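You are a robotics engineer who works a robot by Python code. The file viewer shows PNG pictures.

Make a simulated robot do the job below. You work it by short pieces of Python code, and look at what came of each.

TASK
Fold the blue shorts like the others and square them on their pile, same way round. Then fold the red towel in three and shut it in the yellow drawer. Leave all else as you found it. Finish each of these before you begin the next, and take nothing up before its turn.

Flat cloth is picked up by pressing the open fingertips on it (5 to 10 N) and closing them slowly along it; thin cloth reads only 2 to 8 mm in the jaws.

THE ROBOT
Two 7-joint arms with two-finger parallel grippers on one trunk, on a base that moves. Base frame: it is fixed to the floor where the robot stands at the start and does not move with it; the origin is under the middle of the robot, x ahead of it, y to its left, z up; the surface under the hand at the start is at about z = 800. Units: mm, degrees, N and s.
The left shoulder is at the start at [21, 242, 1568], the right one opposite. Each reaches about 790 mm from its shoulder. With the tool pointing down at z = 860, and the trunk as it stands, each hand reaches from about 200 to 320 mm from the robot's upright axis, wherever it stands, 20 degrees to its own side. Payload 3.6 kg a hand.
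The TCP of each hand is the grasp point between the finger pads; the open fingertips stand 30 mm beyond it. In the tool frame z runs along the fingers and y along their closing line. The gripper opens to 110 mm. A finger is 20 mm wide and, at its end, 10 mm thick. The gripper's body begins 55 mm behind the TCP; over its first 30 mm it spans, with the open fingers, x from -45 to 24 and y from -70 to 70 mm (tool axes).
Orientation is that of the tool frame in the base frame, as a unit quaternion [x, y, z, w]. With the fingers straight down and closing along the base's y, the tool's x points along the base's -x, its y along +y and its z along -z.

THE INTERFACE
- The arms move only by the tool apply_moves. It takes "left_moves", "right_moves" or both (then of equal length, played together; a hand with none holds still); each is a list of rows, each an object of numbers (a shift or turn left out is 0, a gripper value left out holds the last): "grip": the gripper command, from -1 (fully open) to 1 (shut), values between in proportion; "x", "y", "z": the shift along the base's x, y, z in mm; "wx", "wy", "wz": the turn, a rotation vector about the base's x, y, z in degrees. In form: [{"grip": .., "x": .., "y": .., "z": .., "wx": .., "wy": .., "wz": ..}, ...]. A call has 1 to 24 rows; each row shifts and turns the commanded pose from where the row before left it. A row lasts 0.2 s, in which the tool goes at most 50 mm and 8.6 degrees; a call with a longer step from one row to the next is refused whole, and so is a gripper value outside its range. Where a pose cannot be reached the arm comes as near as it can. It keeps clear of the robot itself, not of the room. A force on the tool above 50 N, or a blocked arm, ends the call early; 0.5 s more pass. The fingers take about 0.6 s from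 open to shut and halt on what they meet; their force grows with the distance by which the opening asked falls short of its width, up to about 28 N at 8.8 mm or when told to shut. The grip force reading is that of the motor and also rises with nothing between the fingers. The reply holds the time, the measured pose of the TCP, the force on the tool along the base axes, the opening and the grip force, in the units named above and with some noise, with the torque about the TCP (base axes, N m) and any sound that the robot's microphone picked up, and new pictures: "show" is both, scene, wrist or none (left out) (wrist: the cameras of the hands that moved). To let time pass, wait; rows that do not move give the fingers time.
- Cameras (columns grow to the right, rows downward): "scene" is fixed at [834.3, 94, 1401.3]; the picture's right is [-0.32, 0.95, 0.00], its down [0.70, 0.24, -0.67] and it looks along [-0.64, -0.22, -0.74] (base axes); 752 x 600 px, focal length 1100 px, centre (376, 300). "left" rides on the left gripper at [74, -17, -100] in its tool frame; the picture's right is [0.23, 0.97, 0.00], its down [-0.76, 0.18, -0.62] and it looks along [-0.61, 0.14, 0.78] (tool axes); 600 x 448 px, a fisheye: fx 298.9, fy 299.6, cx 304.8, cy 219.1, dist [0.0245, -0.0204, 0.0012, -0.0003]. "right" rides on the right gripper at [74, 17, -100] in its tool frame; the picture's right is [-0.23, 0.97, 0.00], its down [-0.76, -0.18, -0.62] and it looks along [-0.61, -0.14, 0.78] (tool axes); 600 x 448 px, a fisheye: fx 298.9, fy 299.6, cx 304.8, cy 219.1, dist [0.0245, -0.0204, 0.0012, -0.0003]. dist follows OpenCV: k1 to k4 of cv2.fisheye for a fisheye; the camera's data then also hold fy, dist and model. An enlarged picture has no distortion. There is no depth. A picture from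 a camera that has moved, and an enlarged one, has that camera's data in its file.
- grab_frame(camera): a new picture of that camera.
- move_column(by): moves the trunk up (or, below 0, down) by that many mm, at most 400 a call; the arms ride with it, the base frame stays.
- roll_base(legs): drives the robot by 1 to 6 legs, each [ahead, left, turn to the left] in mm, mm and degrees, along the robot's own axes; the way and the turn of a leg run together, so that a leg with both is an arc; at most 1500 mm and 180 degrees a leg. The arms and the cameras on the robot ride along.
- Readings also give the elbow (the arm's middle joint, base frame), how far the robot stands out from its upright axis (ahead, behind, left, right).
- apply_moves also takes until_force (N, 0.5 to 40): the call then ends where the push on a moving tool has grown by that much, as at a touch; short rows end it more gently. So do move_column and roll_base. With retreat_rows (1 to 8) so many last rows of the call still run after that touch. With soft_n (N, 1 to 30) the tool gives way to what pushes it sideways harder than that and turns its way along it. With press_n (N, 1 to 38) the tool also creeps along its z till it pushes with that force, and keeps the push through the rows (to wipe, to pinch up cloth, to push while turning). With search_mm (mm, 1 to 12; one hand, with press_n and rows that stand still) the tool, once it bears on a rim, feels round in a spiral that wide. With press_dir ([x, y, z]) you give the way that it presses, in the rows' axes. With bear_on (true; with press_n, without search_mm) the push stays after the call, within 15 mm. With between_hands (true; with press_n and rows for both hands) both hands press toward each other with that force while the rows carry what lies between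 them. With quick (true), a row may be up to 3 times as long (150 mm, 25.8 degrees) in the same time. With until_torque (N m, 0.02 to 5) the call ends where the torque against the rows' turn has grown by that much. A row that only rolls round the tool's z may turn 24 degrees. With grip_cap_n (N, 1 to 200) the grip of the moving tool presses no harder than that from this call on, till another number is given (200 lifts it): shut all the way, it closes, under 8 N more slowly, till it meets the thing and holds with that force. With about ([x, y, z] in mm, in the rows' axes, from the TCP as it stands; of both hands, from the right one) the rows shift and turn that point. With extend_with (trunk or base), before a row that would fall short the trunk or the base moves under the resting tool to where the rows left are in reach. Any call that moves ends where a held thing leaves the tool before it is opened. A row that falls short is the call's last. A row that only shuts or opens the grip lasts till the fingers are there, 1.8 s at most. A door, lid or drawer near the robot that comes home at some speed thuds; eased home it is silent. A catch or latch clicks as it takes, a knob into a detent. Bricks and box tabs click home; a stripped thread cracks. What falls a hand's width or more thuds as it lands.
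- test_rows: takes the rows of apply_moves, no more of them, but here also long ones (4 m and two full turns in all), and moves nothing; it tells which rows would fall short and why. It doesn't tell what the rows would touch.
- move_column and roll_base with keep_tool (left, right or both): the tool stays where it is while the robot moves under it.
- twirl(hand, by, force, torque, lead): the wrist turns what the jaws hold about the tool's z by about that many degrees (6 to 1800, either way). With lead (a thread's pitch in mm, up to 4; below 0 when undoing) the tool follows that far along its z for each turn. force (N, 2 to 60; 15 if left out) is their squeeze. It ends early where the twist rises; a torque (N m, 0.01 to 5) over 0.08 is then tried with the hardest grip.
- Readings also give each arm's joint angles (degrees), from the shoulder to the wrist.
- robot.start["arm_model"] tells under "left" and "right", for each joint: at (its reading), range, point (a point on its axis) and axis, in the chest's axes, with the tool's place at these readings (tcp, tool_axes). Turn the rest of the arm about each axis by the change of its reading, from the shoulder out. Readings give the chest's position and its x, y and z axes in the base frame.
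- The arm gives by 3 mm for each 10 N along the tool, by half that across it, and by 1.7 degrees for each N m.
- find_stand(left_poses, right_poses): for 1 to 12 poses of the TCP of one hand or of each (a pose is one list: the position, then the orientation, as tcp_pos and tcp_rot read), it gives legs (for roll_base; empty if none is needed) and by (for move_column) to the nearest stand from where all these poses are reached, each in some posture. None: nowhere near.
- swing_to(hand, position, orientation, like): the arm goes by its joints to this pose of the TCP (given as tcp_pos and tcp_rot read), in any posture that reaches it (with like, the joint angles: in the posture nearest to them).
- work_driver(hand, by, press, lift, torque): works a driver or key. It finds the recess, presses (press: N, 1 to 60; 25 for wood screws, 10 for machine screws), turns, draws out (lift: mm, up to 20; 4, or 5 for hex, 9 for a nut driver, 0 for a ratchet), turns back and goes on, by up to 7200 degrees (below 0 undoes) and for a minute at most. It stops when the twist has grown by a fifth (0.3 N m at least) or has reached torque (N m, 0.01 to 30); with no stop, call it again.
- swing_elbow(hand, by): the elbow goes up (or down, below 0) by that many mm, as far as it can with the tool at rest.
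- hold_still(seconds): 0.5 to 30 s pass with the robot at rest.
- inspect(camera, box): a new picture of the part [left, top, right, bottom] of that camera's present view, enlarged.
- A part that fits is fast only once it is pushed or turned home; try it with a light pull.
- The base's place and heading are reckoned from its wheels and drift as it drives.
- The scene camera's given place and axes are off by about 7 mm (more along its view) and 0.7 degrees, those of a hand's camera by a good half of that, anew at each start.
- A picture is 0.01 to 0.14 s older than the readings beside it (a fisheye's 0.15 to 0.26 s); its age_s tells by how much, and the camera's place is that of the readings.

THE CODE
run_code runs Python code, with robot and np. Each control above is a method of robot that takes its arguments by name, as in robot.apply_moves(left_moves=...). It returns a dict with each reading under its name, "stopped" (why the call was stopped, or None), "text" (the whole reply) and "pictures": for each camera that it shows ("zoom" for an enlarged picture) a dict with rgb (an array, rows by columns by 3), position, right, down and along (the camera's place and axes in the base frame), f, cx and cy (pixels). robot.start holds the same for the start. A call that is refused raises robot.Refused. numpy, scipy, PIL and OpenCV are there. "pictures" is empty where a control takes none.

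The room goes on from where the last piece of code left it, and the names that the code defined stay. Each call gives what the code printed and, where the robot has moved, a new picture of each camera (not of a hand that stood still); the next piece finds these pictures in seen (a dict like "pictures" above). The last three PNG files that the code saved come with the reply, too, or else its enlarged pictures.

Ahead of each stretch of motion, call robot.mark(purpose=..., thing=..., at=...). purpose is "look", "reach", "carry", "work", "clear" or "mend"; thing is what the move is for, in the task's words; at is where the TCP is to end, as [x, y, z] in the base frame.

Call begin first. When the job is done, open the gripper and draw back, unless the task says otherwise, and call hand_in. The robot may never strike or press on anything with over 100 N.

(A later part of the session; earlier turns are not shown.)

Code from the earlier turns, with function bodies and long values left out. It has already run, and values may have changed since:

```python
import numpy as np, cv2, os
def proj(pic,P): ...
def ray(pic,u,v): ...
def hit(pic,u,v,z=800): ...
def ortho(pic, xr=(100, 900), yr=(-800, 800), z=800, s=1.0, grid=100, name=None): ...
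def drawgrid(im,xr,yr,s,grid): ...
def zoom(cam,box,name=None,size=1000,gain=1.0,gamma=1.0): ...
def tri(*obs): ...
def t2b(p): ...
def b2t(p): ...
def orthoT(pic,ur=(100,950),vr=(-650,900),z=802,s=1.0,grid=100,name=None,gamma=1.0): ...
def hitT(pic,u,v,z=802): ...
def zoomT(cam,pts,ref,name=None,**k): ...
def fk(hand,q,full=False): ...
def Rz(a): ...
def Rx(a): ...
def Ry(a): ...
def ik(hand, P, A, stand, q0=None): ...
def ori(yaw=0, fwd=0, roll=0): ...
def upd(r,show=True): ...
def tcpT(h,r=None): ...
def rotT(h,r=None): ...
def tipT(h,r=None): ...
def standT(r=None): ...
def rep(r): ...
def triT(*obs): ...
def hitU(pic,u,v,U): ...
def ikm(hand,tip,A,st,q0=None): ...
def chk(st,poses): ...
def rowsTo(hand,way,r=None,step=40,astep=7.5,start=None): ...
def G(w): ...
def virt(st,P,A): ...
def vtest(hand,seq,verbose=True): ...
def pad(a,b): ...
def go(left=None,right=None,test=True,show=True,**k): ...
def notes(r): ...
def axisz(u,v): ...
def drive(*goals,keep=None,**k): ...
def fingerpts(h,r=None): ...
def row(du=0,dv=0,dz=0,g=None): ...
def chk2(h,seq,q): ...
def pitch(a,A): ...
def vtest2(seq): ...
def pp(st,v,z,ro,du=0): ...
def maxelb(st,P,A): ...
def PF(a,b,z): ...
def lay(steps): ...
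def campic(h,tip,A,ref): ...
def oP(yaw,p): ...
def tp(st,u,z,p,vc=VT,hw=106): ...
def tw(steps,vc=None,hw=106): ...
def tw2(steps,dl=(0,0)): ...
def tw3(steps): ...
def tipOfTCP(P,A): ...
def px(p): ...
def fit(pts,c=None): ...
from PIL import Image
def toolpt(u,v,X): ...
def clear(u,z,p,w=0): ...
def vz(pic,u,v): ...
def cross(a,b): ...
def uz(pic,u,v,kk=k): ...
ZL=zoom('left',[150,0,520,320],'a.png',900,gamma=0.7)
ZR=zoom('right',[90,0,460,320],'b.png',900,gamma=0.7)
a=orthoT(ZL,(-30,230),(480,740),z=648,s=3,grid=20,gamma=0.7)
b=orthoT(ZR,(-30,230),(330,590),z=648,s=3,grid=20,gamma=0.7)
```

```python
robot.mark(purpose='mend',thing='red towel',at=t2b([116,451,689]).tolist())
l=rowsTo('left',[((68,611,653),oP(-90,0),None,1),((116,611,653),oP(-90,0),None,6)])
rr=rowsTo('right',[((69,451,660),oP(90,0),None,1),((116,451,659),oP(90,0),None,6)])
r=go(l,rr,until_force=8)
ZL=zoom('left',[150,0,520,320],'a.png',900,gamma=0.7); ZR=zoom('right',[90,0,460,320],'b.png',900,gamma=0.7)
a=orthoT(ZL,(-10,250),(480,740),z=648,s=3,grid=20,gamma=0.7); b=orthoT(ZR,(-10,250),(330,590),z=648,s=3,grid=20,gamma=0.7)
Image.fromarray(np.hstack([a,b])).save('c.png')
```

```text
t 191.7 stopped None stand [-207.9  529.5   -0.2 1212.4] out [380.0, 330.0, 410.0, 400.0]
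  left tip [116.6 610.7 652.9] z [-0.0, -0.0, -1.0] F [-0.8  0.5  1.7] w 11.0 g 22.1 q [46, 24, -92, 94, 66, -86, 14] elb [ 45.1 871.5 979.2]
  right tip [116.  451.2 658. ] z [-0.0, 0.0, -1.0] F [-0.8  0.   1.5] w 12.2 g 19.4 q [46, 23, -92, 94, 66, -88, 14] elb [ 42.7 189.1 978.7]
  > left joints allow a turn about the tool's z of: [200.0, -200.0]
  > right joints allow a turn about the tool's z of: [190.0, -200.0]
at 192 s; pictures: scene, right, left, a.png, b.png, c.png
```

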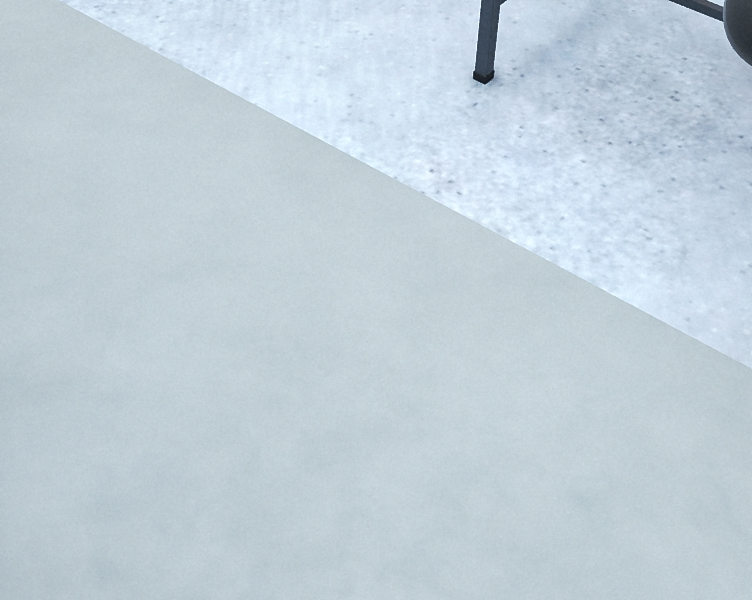

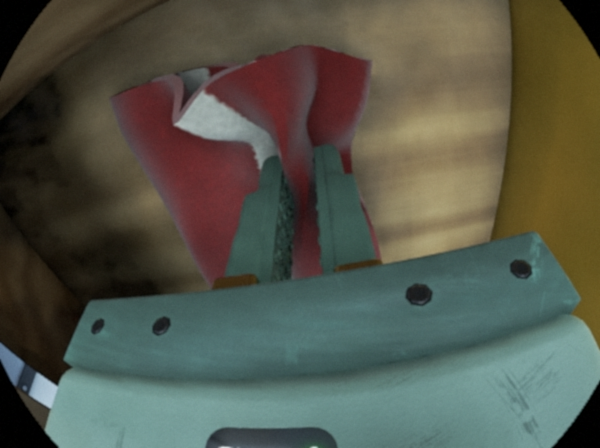

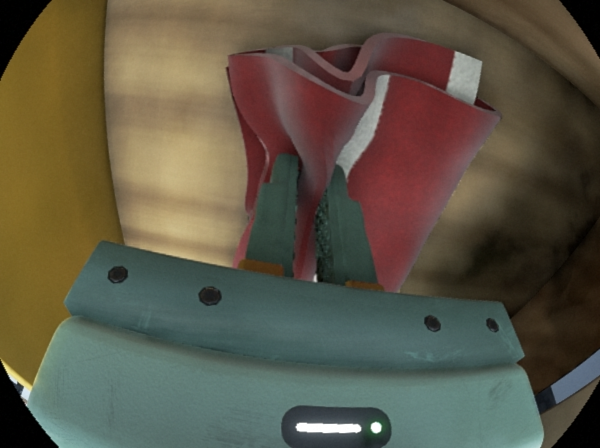

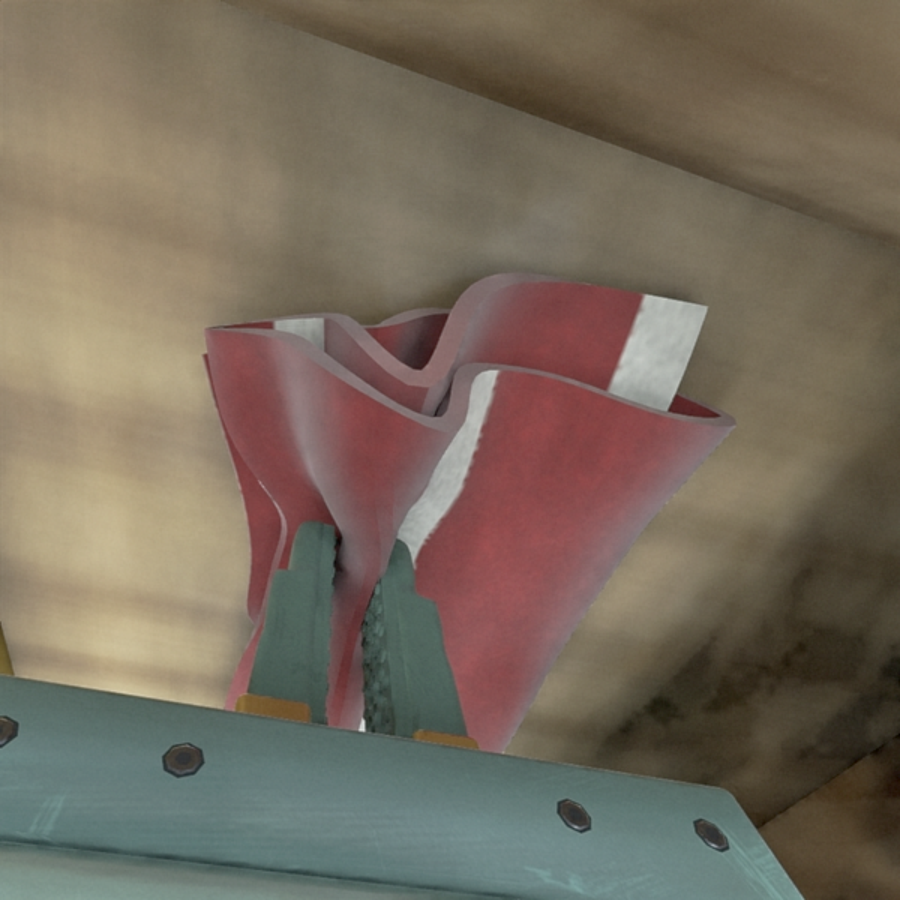

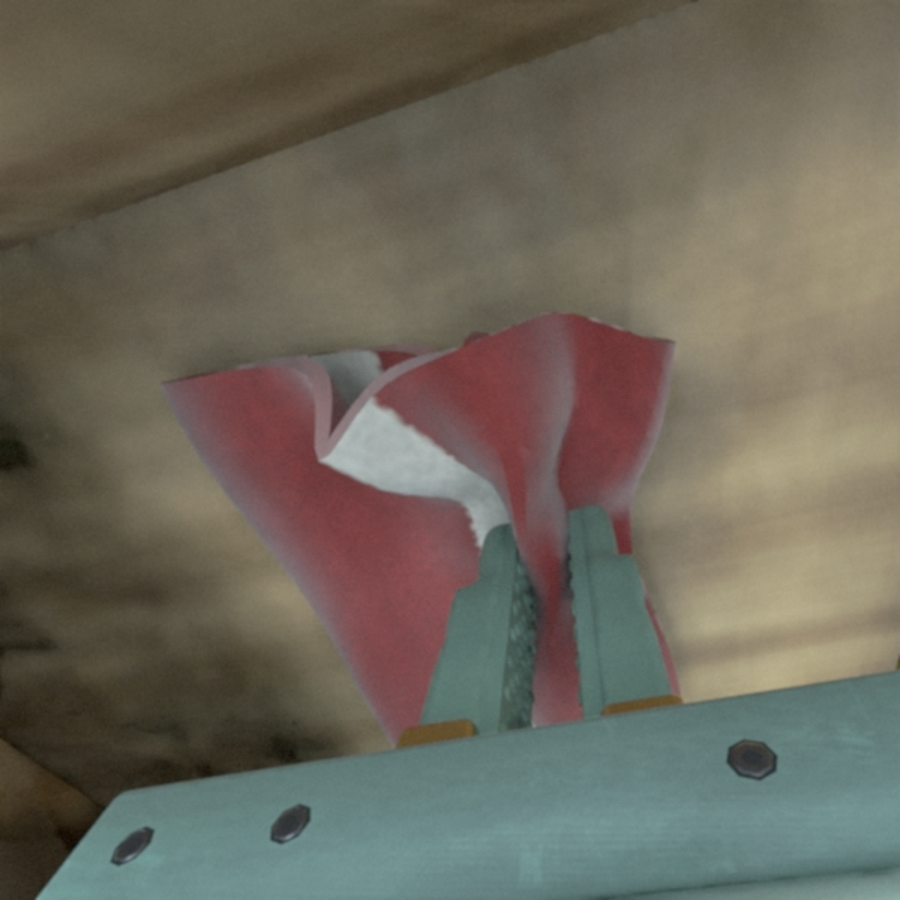

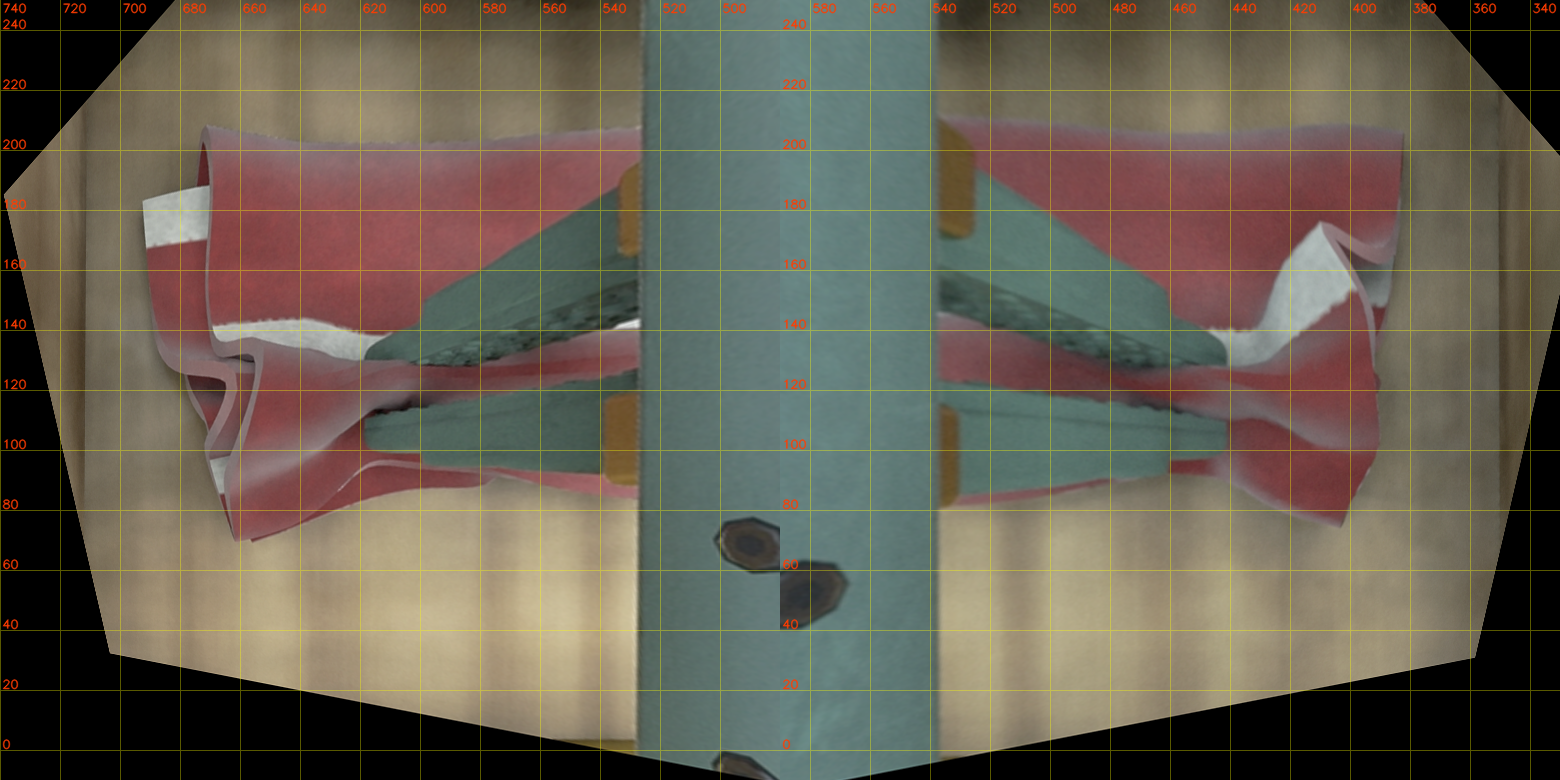

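```python
robot.mark(purpose='mend',thing='red towel',at=t2b([104,455,714]).tolist())
rr=rowsTo('right',[((113,452,671),oP(90,-5),None,2),((101,455,686),oP(90,-12),None,2)])
r=go(None,rr)
ZL=zoom('left',[150,0,520,320],'a.png',900,gamma=0.7); ZR=zoom('right',[130,0,430,260],'b.png',1000,gamma=0.7)
```

```text
t 193.0 stopped None stand [-207.9  529.5   -0.2 1212.5] out [410.0, 330.0, 410.0, 390.0]
  left tip [116.6 610.8 652.9] z [-0.0, -0.0, -1.0] F [-0.9  0.1  1.9] w 11.0 g 21.8 q [46, 24, -92, 94, 65, -86, 14] elb [ 45.1 871.5 979.2]
  right tip [101.8 454.6 685. ] z [-0.2, -0.01, -0.98] F [ 0.6  0.2 -0.9] w 12.0 g 19.2 q [50, 22, -90, 93, 85, -95, 12] elb [ 59.4 195.4 991.2]
  > right joints allow a turn about the tool's z of: [160.0, -180.0]
at 193 s; pictures: scene, right, a.png, b.png
```

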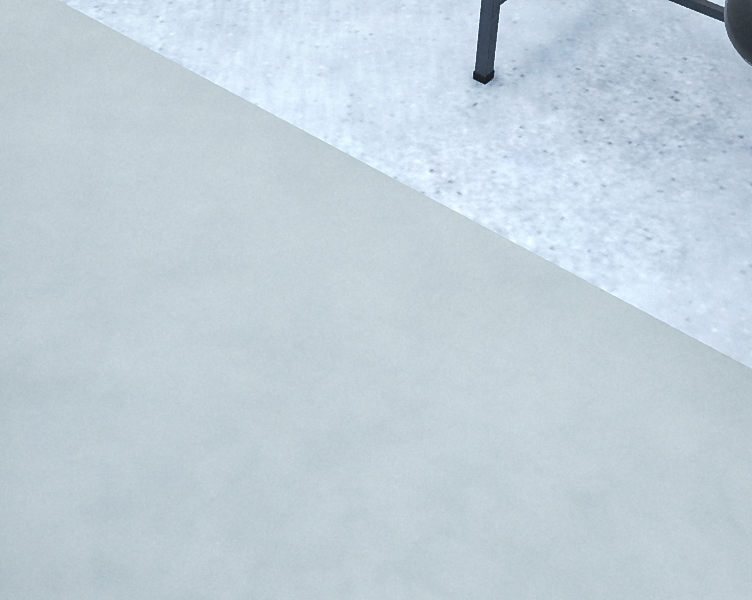

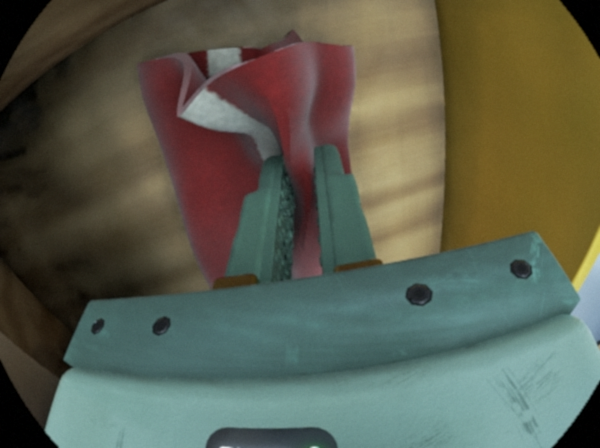

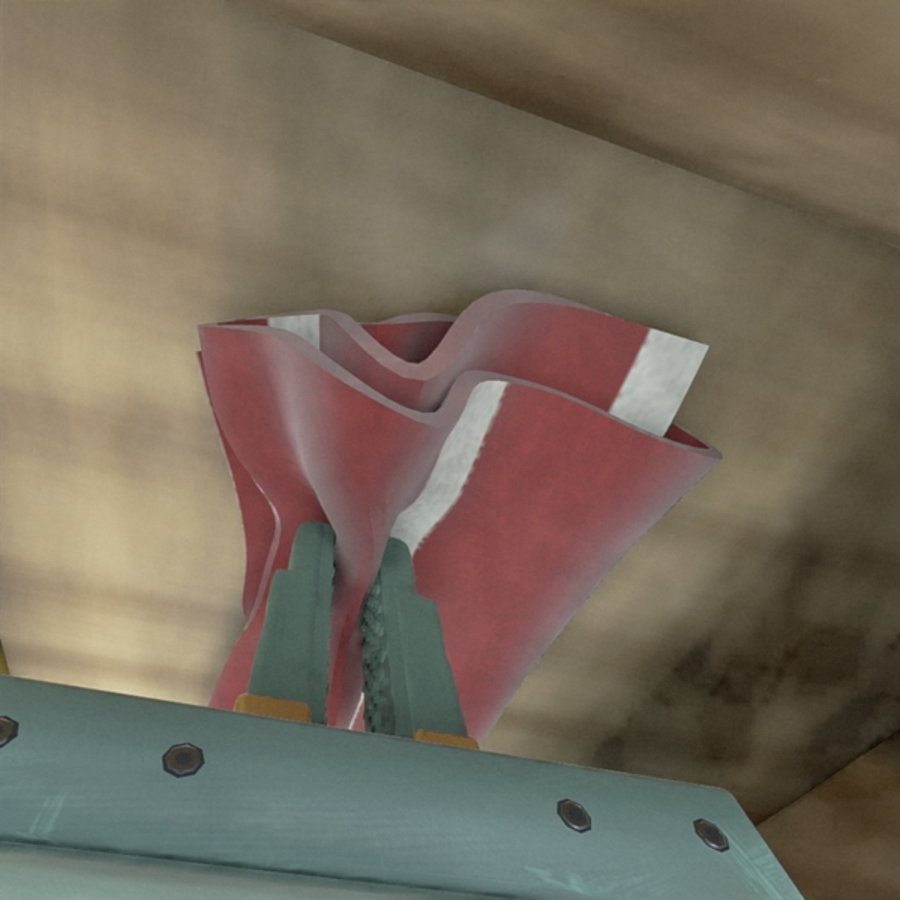

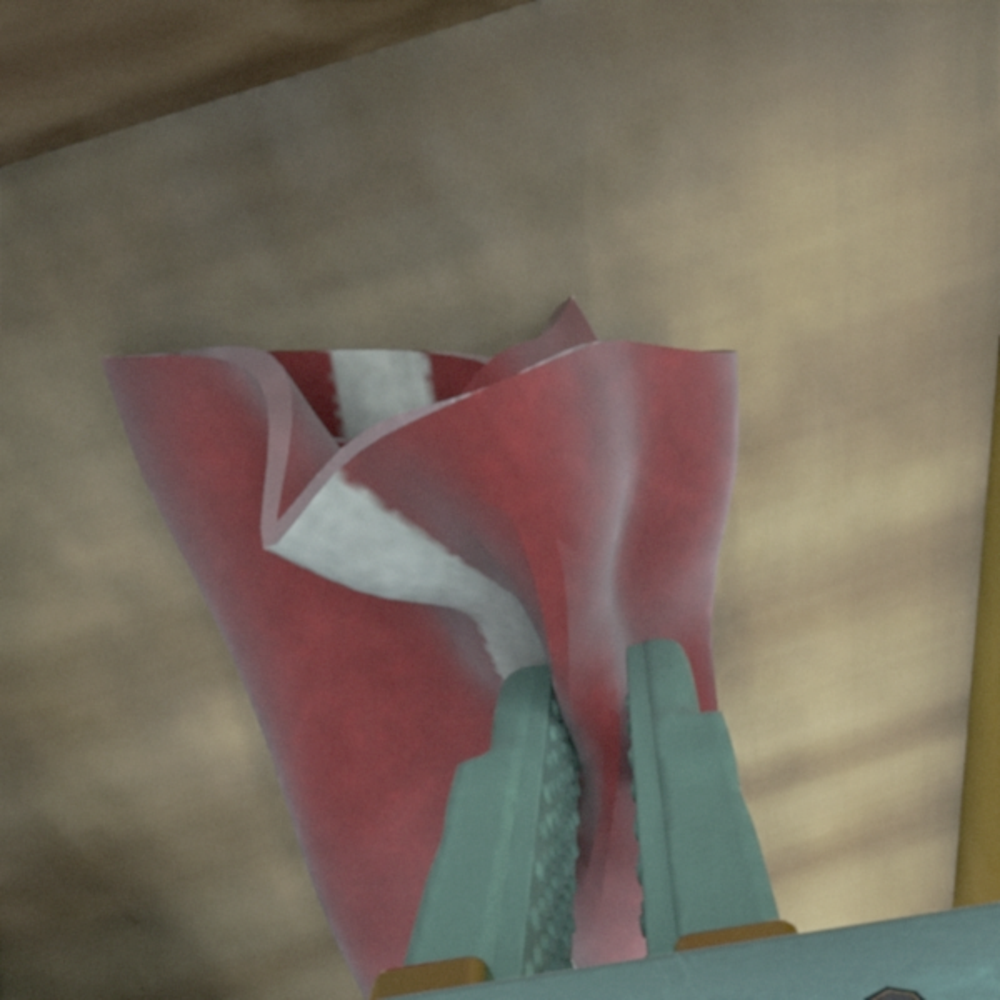

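```python
robot.mark(purpose='mend',thing='red towel',at=t2b([121,451,687]).tolist())
rr=rowsTo('right',[((102,454,678),oP(90,-12),None,1),((114,452.5,668),oP(90,-7),None,2),((121,451,657),oP(90,0),None,2)])
r=go(None,rr,until_force=6)
ZL=zoom('left',[150,0,520,320]); ZR=zoom('right',[90,0,460,320],'b.png',1000,gamma=0.7)
a=orthoT(ZL,(-10,250),(480,740),z=648,s=3,grid=20,gamma=0.7); b=orthoT(ZR,(-10,250),(330,590),z=648,s=3,grid=20,gamma=0.7)
Image.fromarray(np.hstack([a,b])).save('c.png')
```

```text
t 195.0 stopped stopped in row 5 (right hand): the force on the tool changed by as much as was asked; the commanded pose now lies on the row's line, as far along as the tool got stand [-207.9  529.5   -0.2 1212.5] out [390.0, 330.0, 410.0, 400.0]
  left tip [116.5 610.8 652.9] z [0.0, -0.0, -1.0] F [-0.8  0.2  1.6] w 11.0 g 22.0 q [46, 24, -92, 94, 65, -86, 14] elb [ 45.1 871.5 979.2]
  right tip [120.4 452.1 661.6] z [-0.03, 0.0, -1.0] F [0.1 0.  3.6] w 12.2 g 19.0 q [47, 23, -91, 93, 69, -89, 13] elb [ 46.3 191.4 981. ]
  > right joints allow a turn about the tool's z of: [190.0, -190.0]
  > stopped in row 5 (right hand): the force on the tool changed by as much as was asked; the commanded pose now lies on the row's line, as far along as the tool got
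at 195 s; pictures: scene, right, b.png, c.png
```

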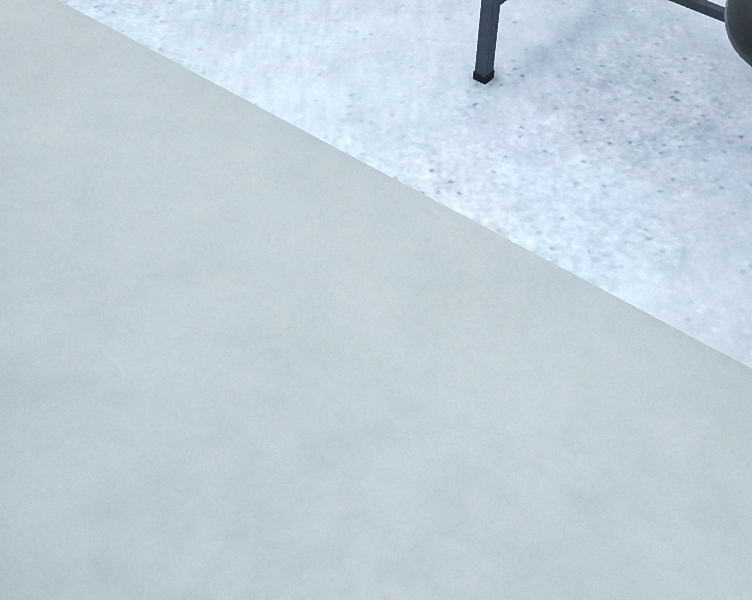

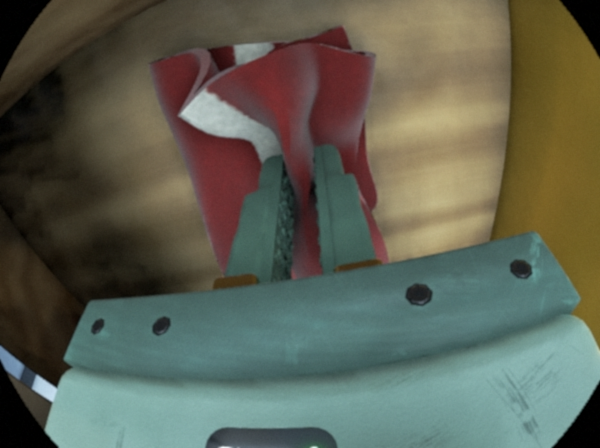

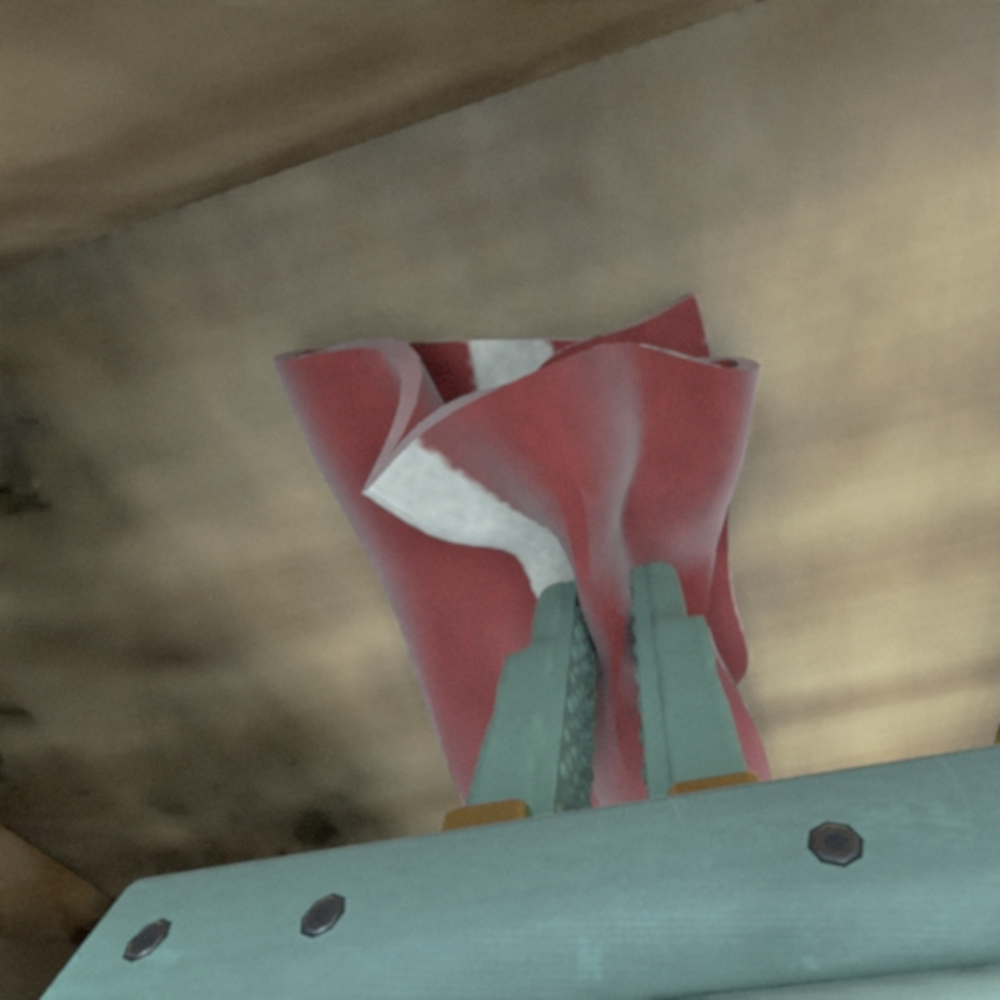

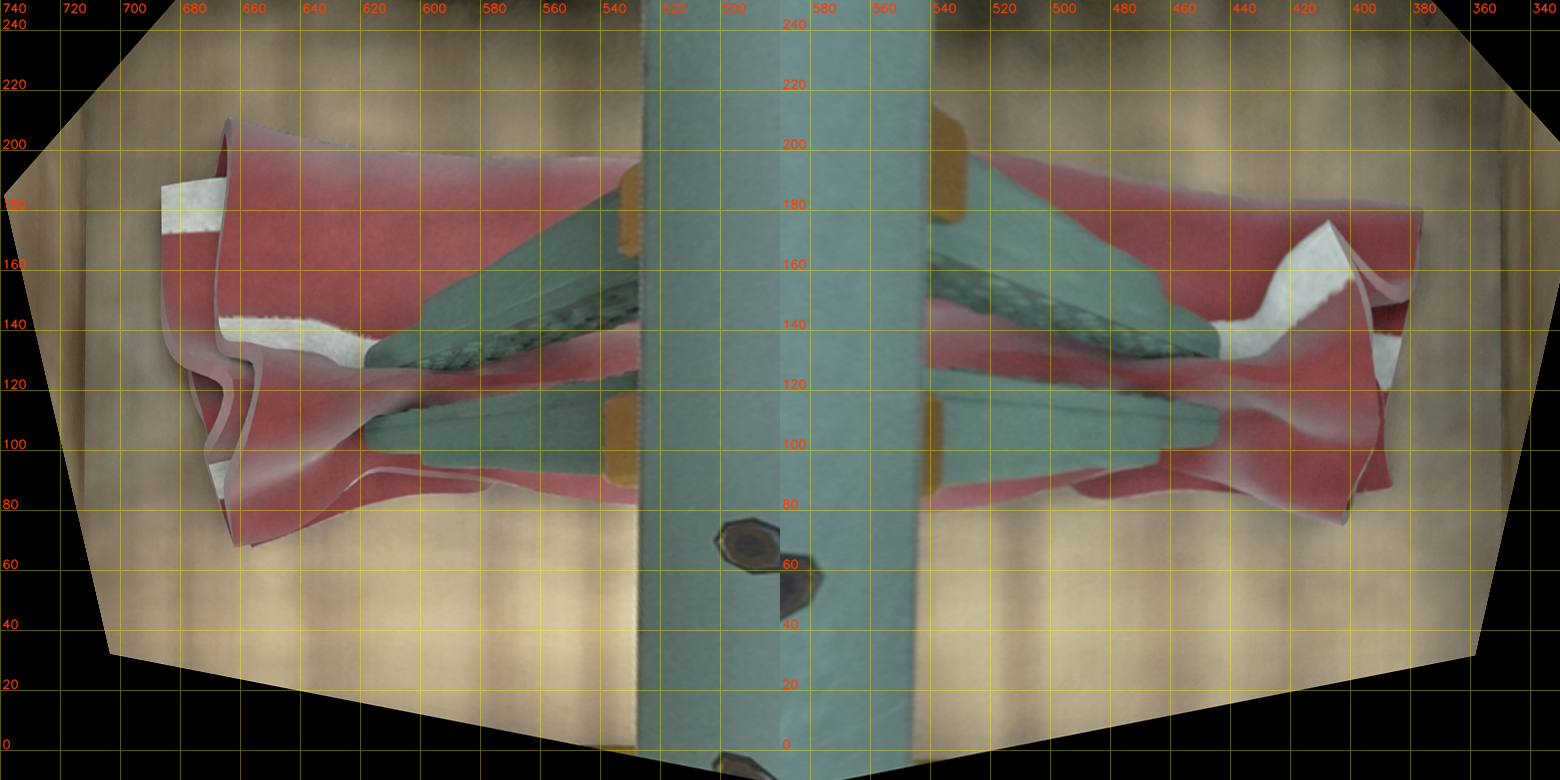

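```python
def nearpt(h,w):
    P=tipT(h); A=rotT(h); y=A[:,1]*np.sign(A[0,1]); return P-(w/2+10)*y
def fromnear(N,w,p): return np.array(N)+(w/2+10)*np.array([np.cos(np.radians(p)),0,np.sin(np.radians(p))])
robot.mark(purpose='work',thing='red towel',at=t2b([72,450,689]).tolist())
Nr=nearpt('right',12); print(Nr,nearpt('left',11))
rr=rowsTo('right',[(fromnear((Nr[0],451,658.5),12,19),oP(90,19),None,3)])+[row()]*3
r=go([row()]*6,rr,press_n=5,press_dir=[0,0,-1])
Nl=nearpt('left',11); Nr=nearpt('right',12); print(Nl,Nr)
ZR=zoom('right',[90,0,460,320],'b.png',1000,gamma=0.7)
```

```text
[104.4 452.1 662. ] [101.  610.8 652.9]
t 196.5 stopped None stand [-207.9  529.5   -0.2 1212.5] out [380.0, 330.0, 410.0, 410.0]
  left tip [116.2 610.3 650.5] z [-0.0, -0.0, -1.0] F [-0.7  0.4  2.8] w 11.0 g 22.0 q [46, 24, -92, 93, 65, -86, 13] elb [ 44.3 869.9 978.1]
  right tip [117.5 450.8 661.7] z [0.31, -0.0, -0.95] F [-0.1  1.3  3.3] w 11.7 g 18.0 q [41, 25, -95, 102, 40, -90, 28] elb [ 16.9 178.6 964. ]
  > left joints allow a turn about the tool's z of: [200.0, -200.0]
  > right joints allow a turn about the tool's z of: [200.0, -240.0]
[100.7 610.3 650.5] [102.4 450.7 656.7]
at 196 s; pictures: scene, right, b.png
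```

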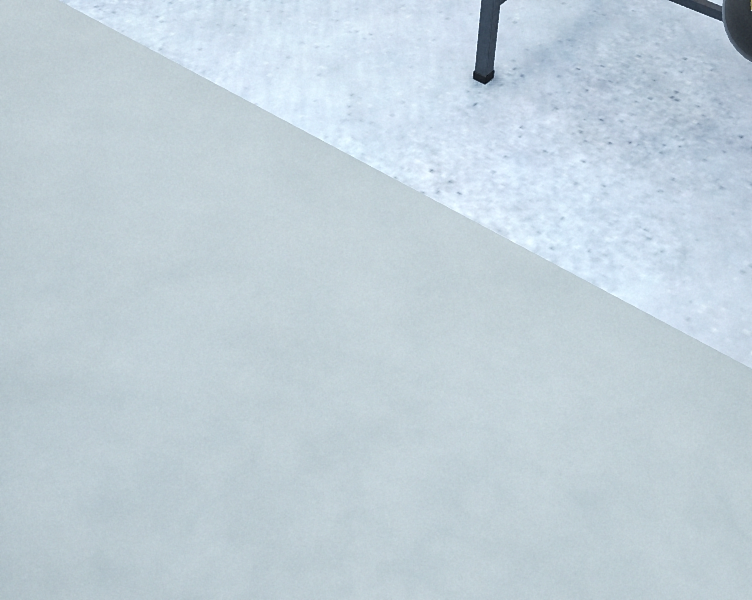

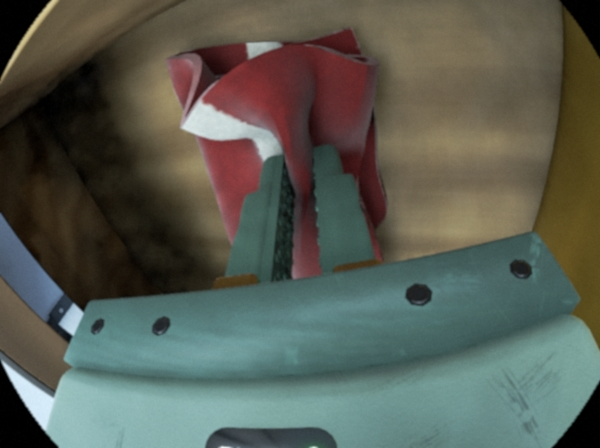

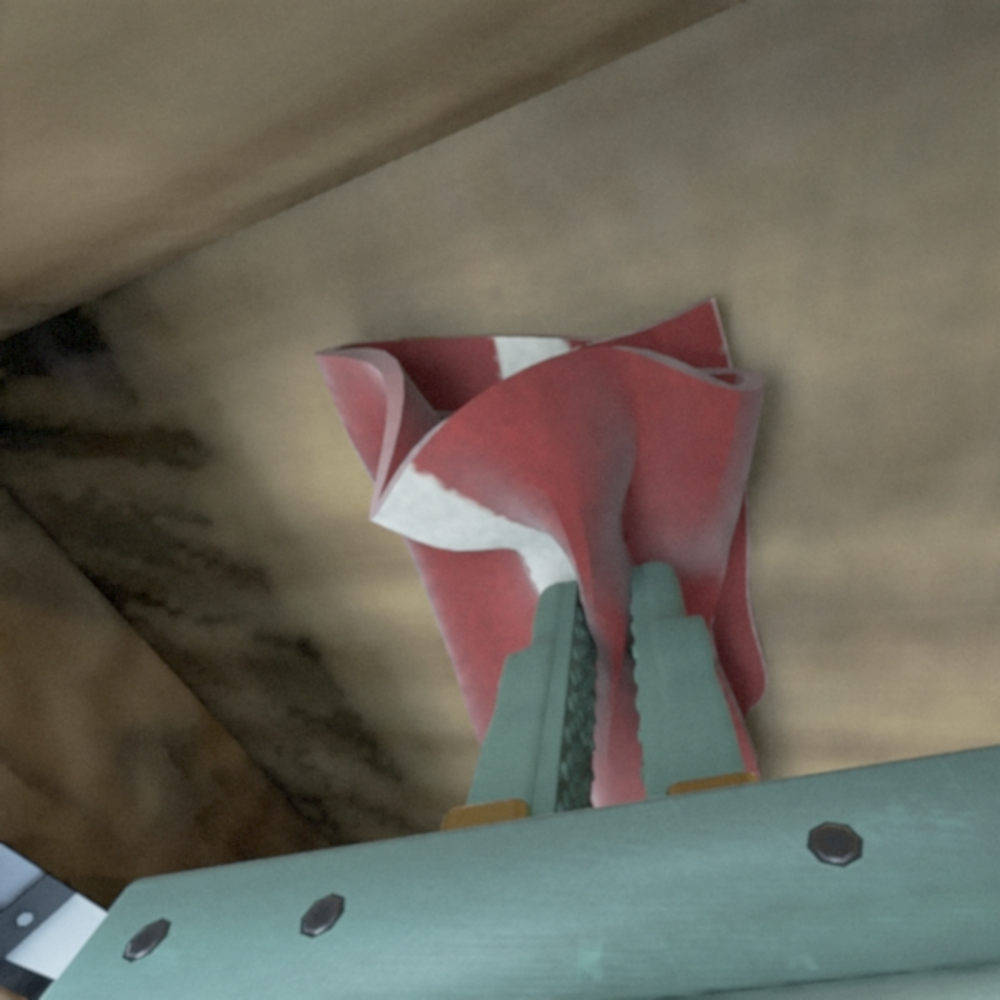

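```python
n=12; wl=[]; wr=[]
for i in range(1,n+1):
    f=i/n; w=11+ (70-11)*f; w=max(w,16)
    dzl=-2.0*min(1,i/2); dzr=-5.5*min(1,i/5)
    wl.append((fromnear(Nl+[-71*f,2*f,dzl],w,0),oP(-90,0),G(w),1))
    p=18.2+(4-18.2)*f
    wr.append((fromnear(Nr+[-73*f,-2*f,dzr],w,p),oP(90,p),G(w),1))
print([clear(w[0][0],w[0][2],18.2+(4-18.2)*(i+1)/n)[2] for i,w in enumerate(wr)])
r=go(rowsTo('left',wl),rowsTo('right',wr),until_force=14)
ZL=zoom('left',[120,0,520,320],'a.png',900,gamma=0.7); ZR=zoom('right',[80,0,480,320],'b.png',900,gamma=0.7)
a=orthoT(ZL,(-30,230),(480,740),z=648,s=3,grid=20,gamma=0.7); b=orthoT(ZR,(-30,230),(330,590),z=648,s=3,grid=20,gamma=0.7)
Image.fromarray(np.hstack([a,b])).save('c.png')
```

```text
[16, 15, 15, 14, 13, 13, 12, 11, 11, 10, 9, 8]
t 199.4 stopped None stand [-207.9  529.5   -0.2 1212.5] out [340.0, 330.0, 420.0, 410.0]
  left tip [ 75.1 612.9 647.4] z [0.01, 0.0, -1.0] F [0.6 0.1 0.8] w 70.6 g 0.1 q [42, 26, -94, 99, 60, -88, 20] elb [ 27.2 879.8 969.2]
  right tip [ 74.5 448.3 654.4] z [0.08, -0.0, -1.0] F [-0.4 -0.4  3. ] w 69.5 g 0.1 q [41, 26, -94, 102, 56, -91, 23] elb [ 16.5 176.4 965. ]
  > left joints allow a turn about the tool's z of: [210.0, -200.0]
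  > right joints allow a turn about the tool's z of: [200.0, -220.0]
at 199 s; pictures: scene, right, left, a.png, b.png, c.png
```

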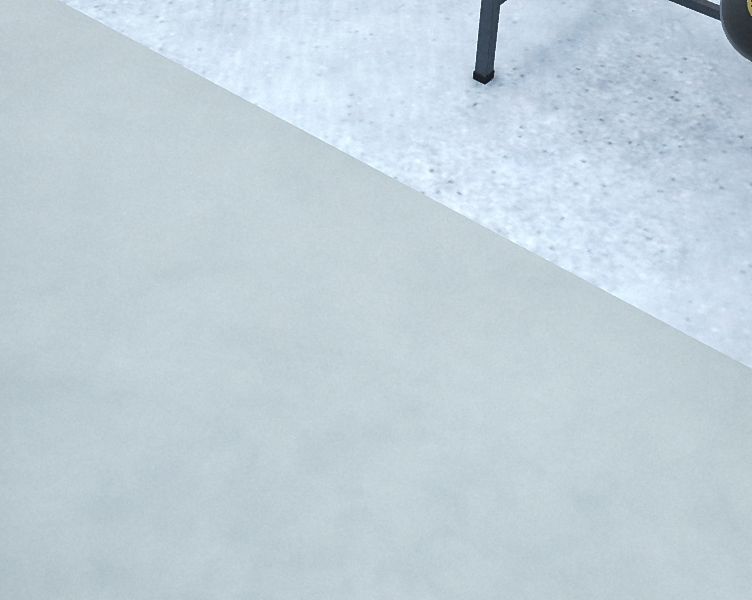

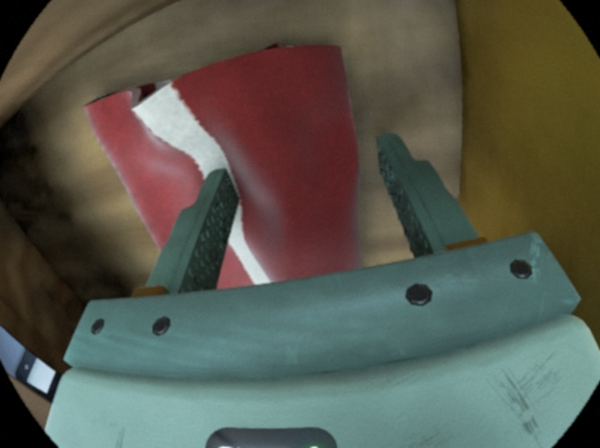

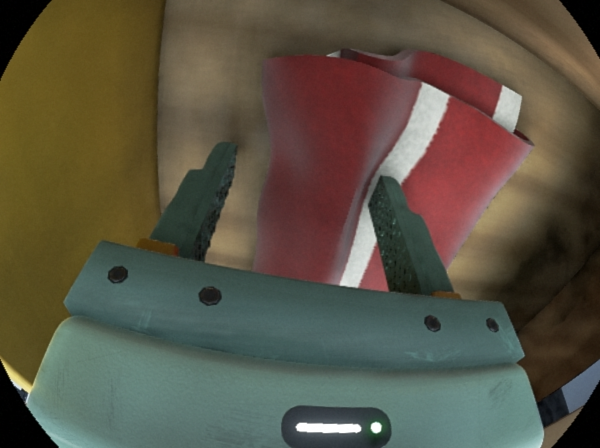

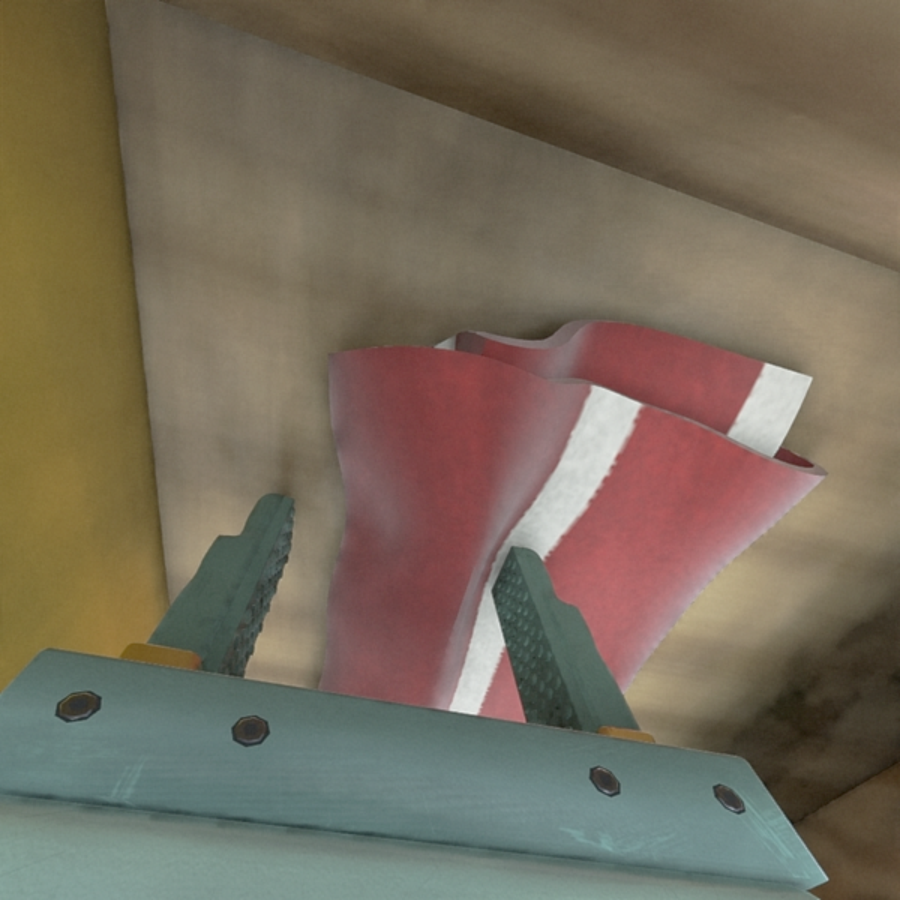

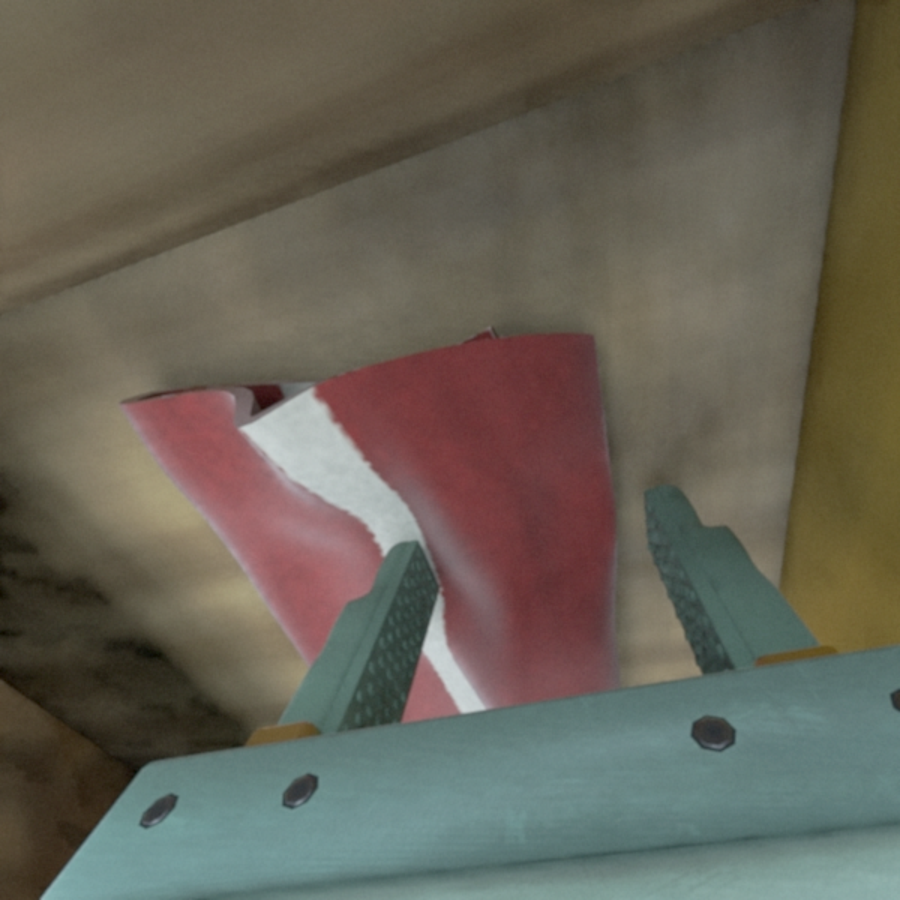

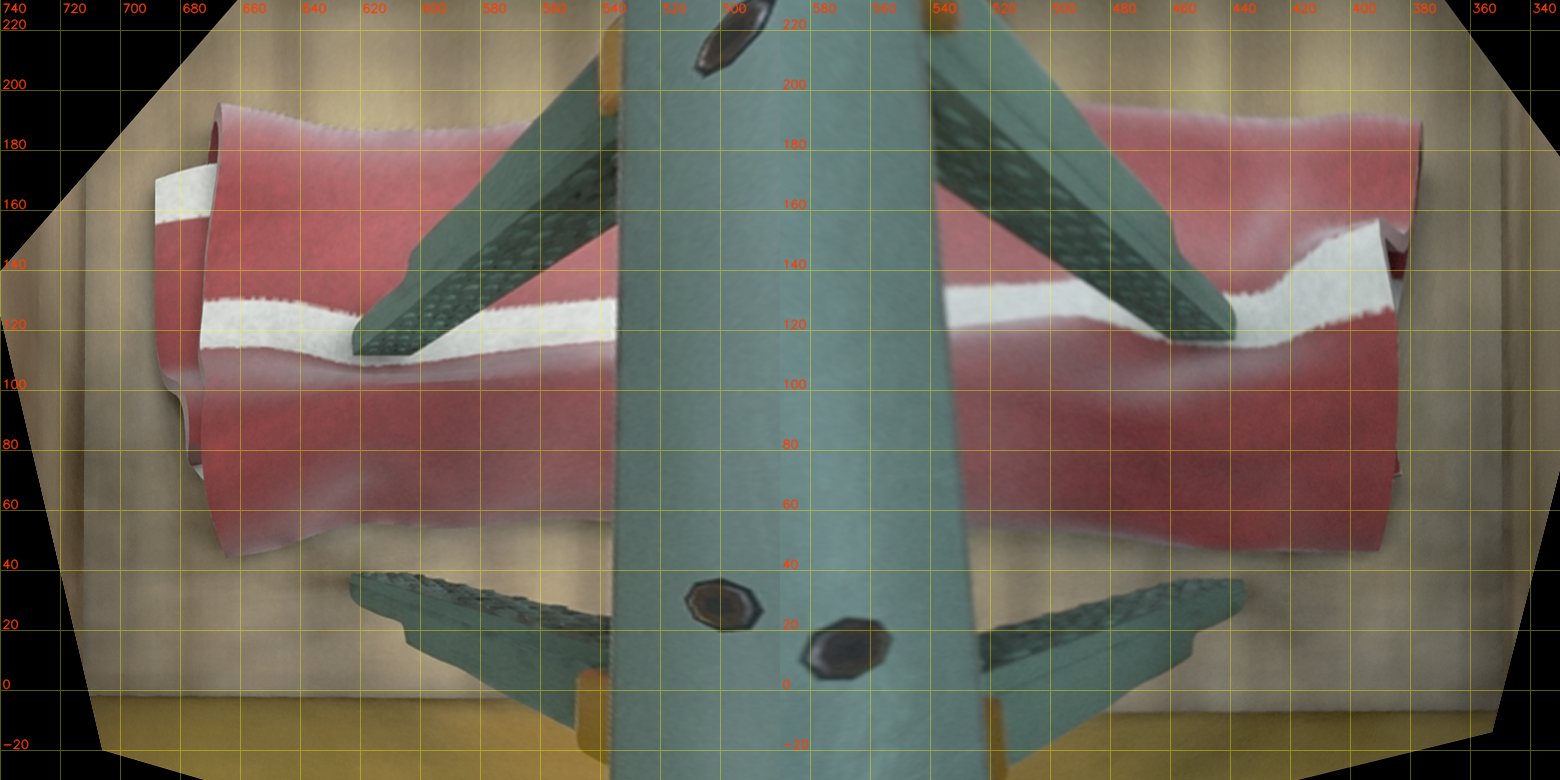

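```python
za=zoom('left',[235,20,445,200],'a.png',1100,gamma=0.6); zb=zoom('right',[190,10,390,190],'b.png',1100,gamma=0.6); zc=zoom('right',[70,50,220,170],'c.png',900,gamma=0.6)
```

```text
at 199 s; pictures: a.png, b.png, c.png
```

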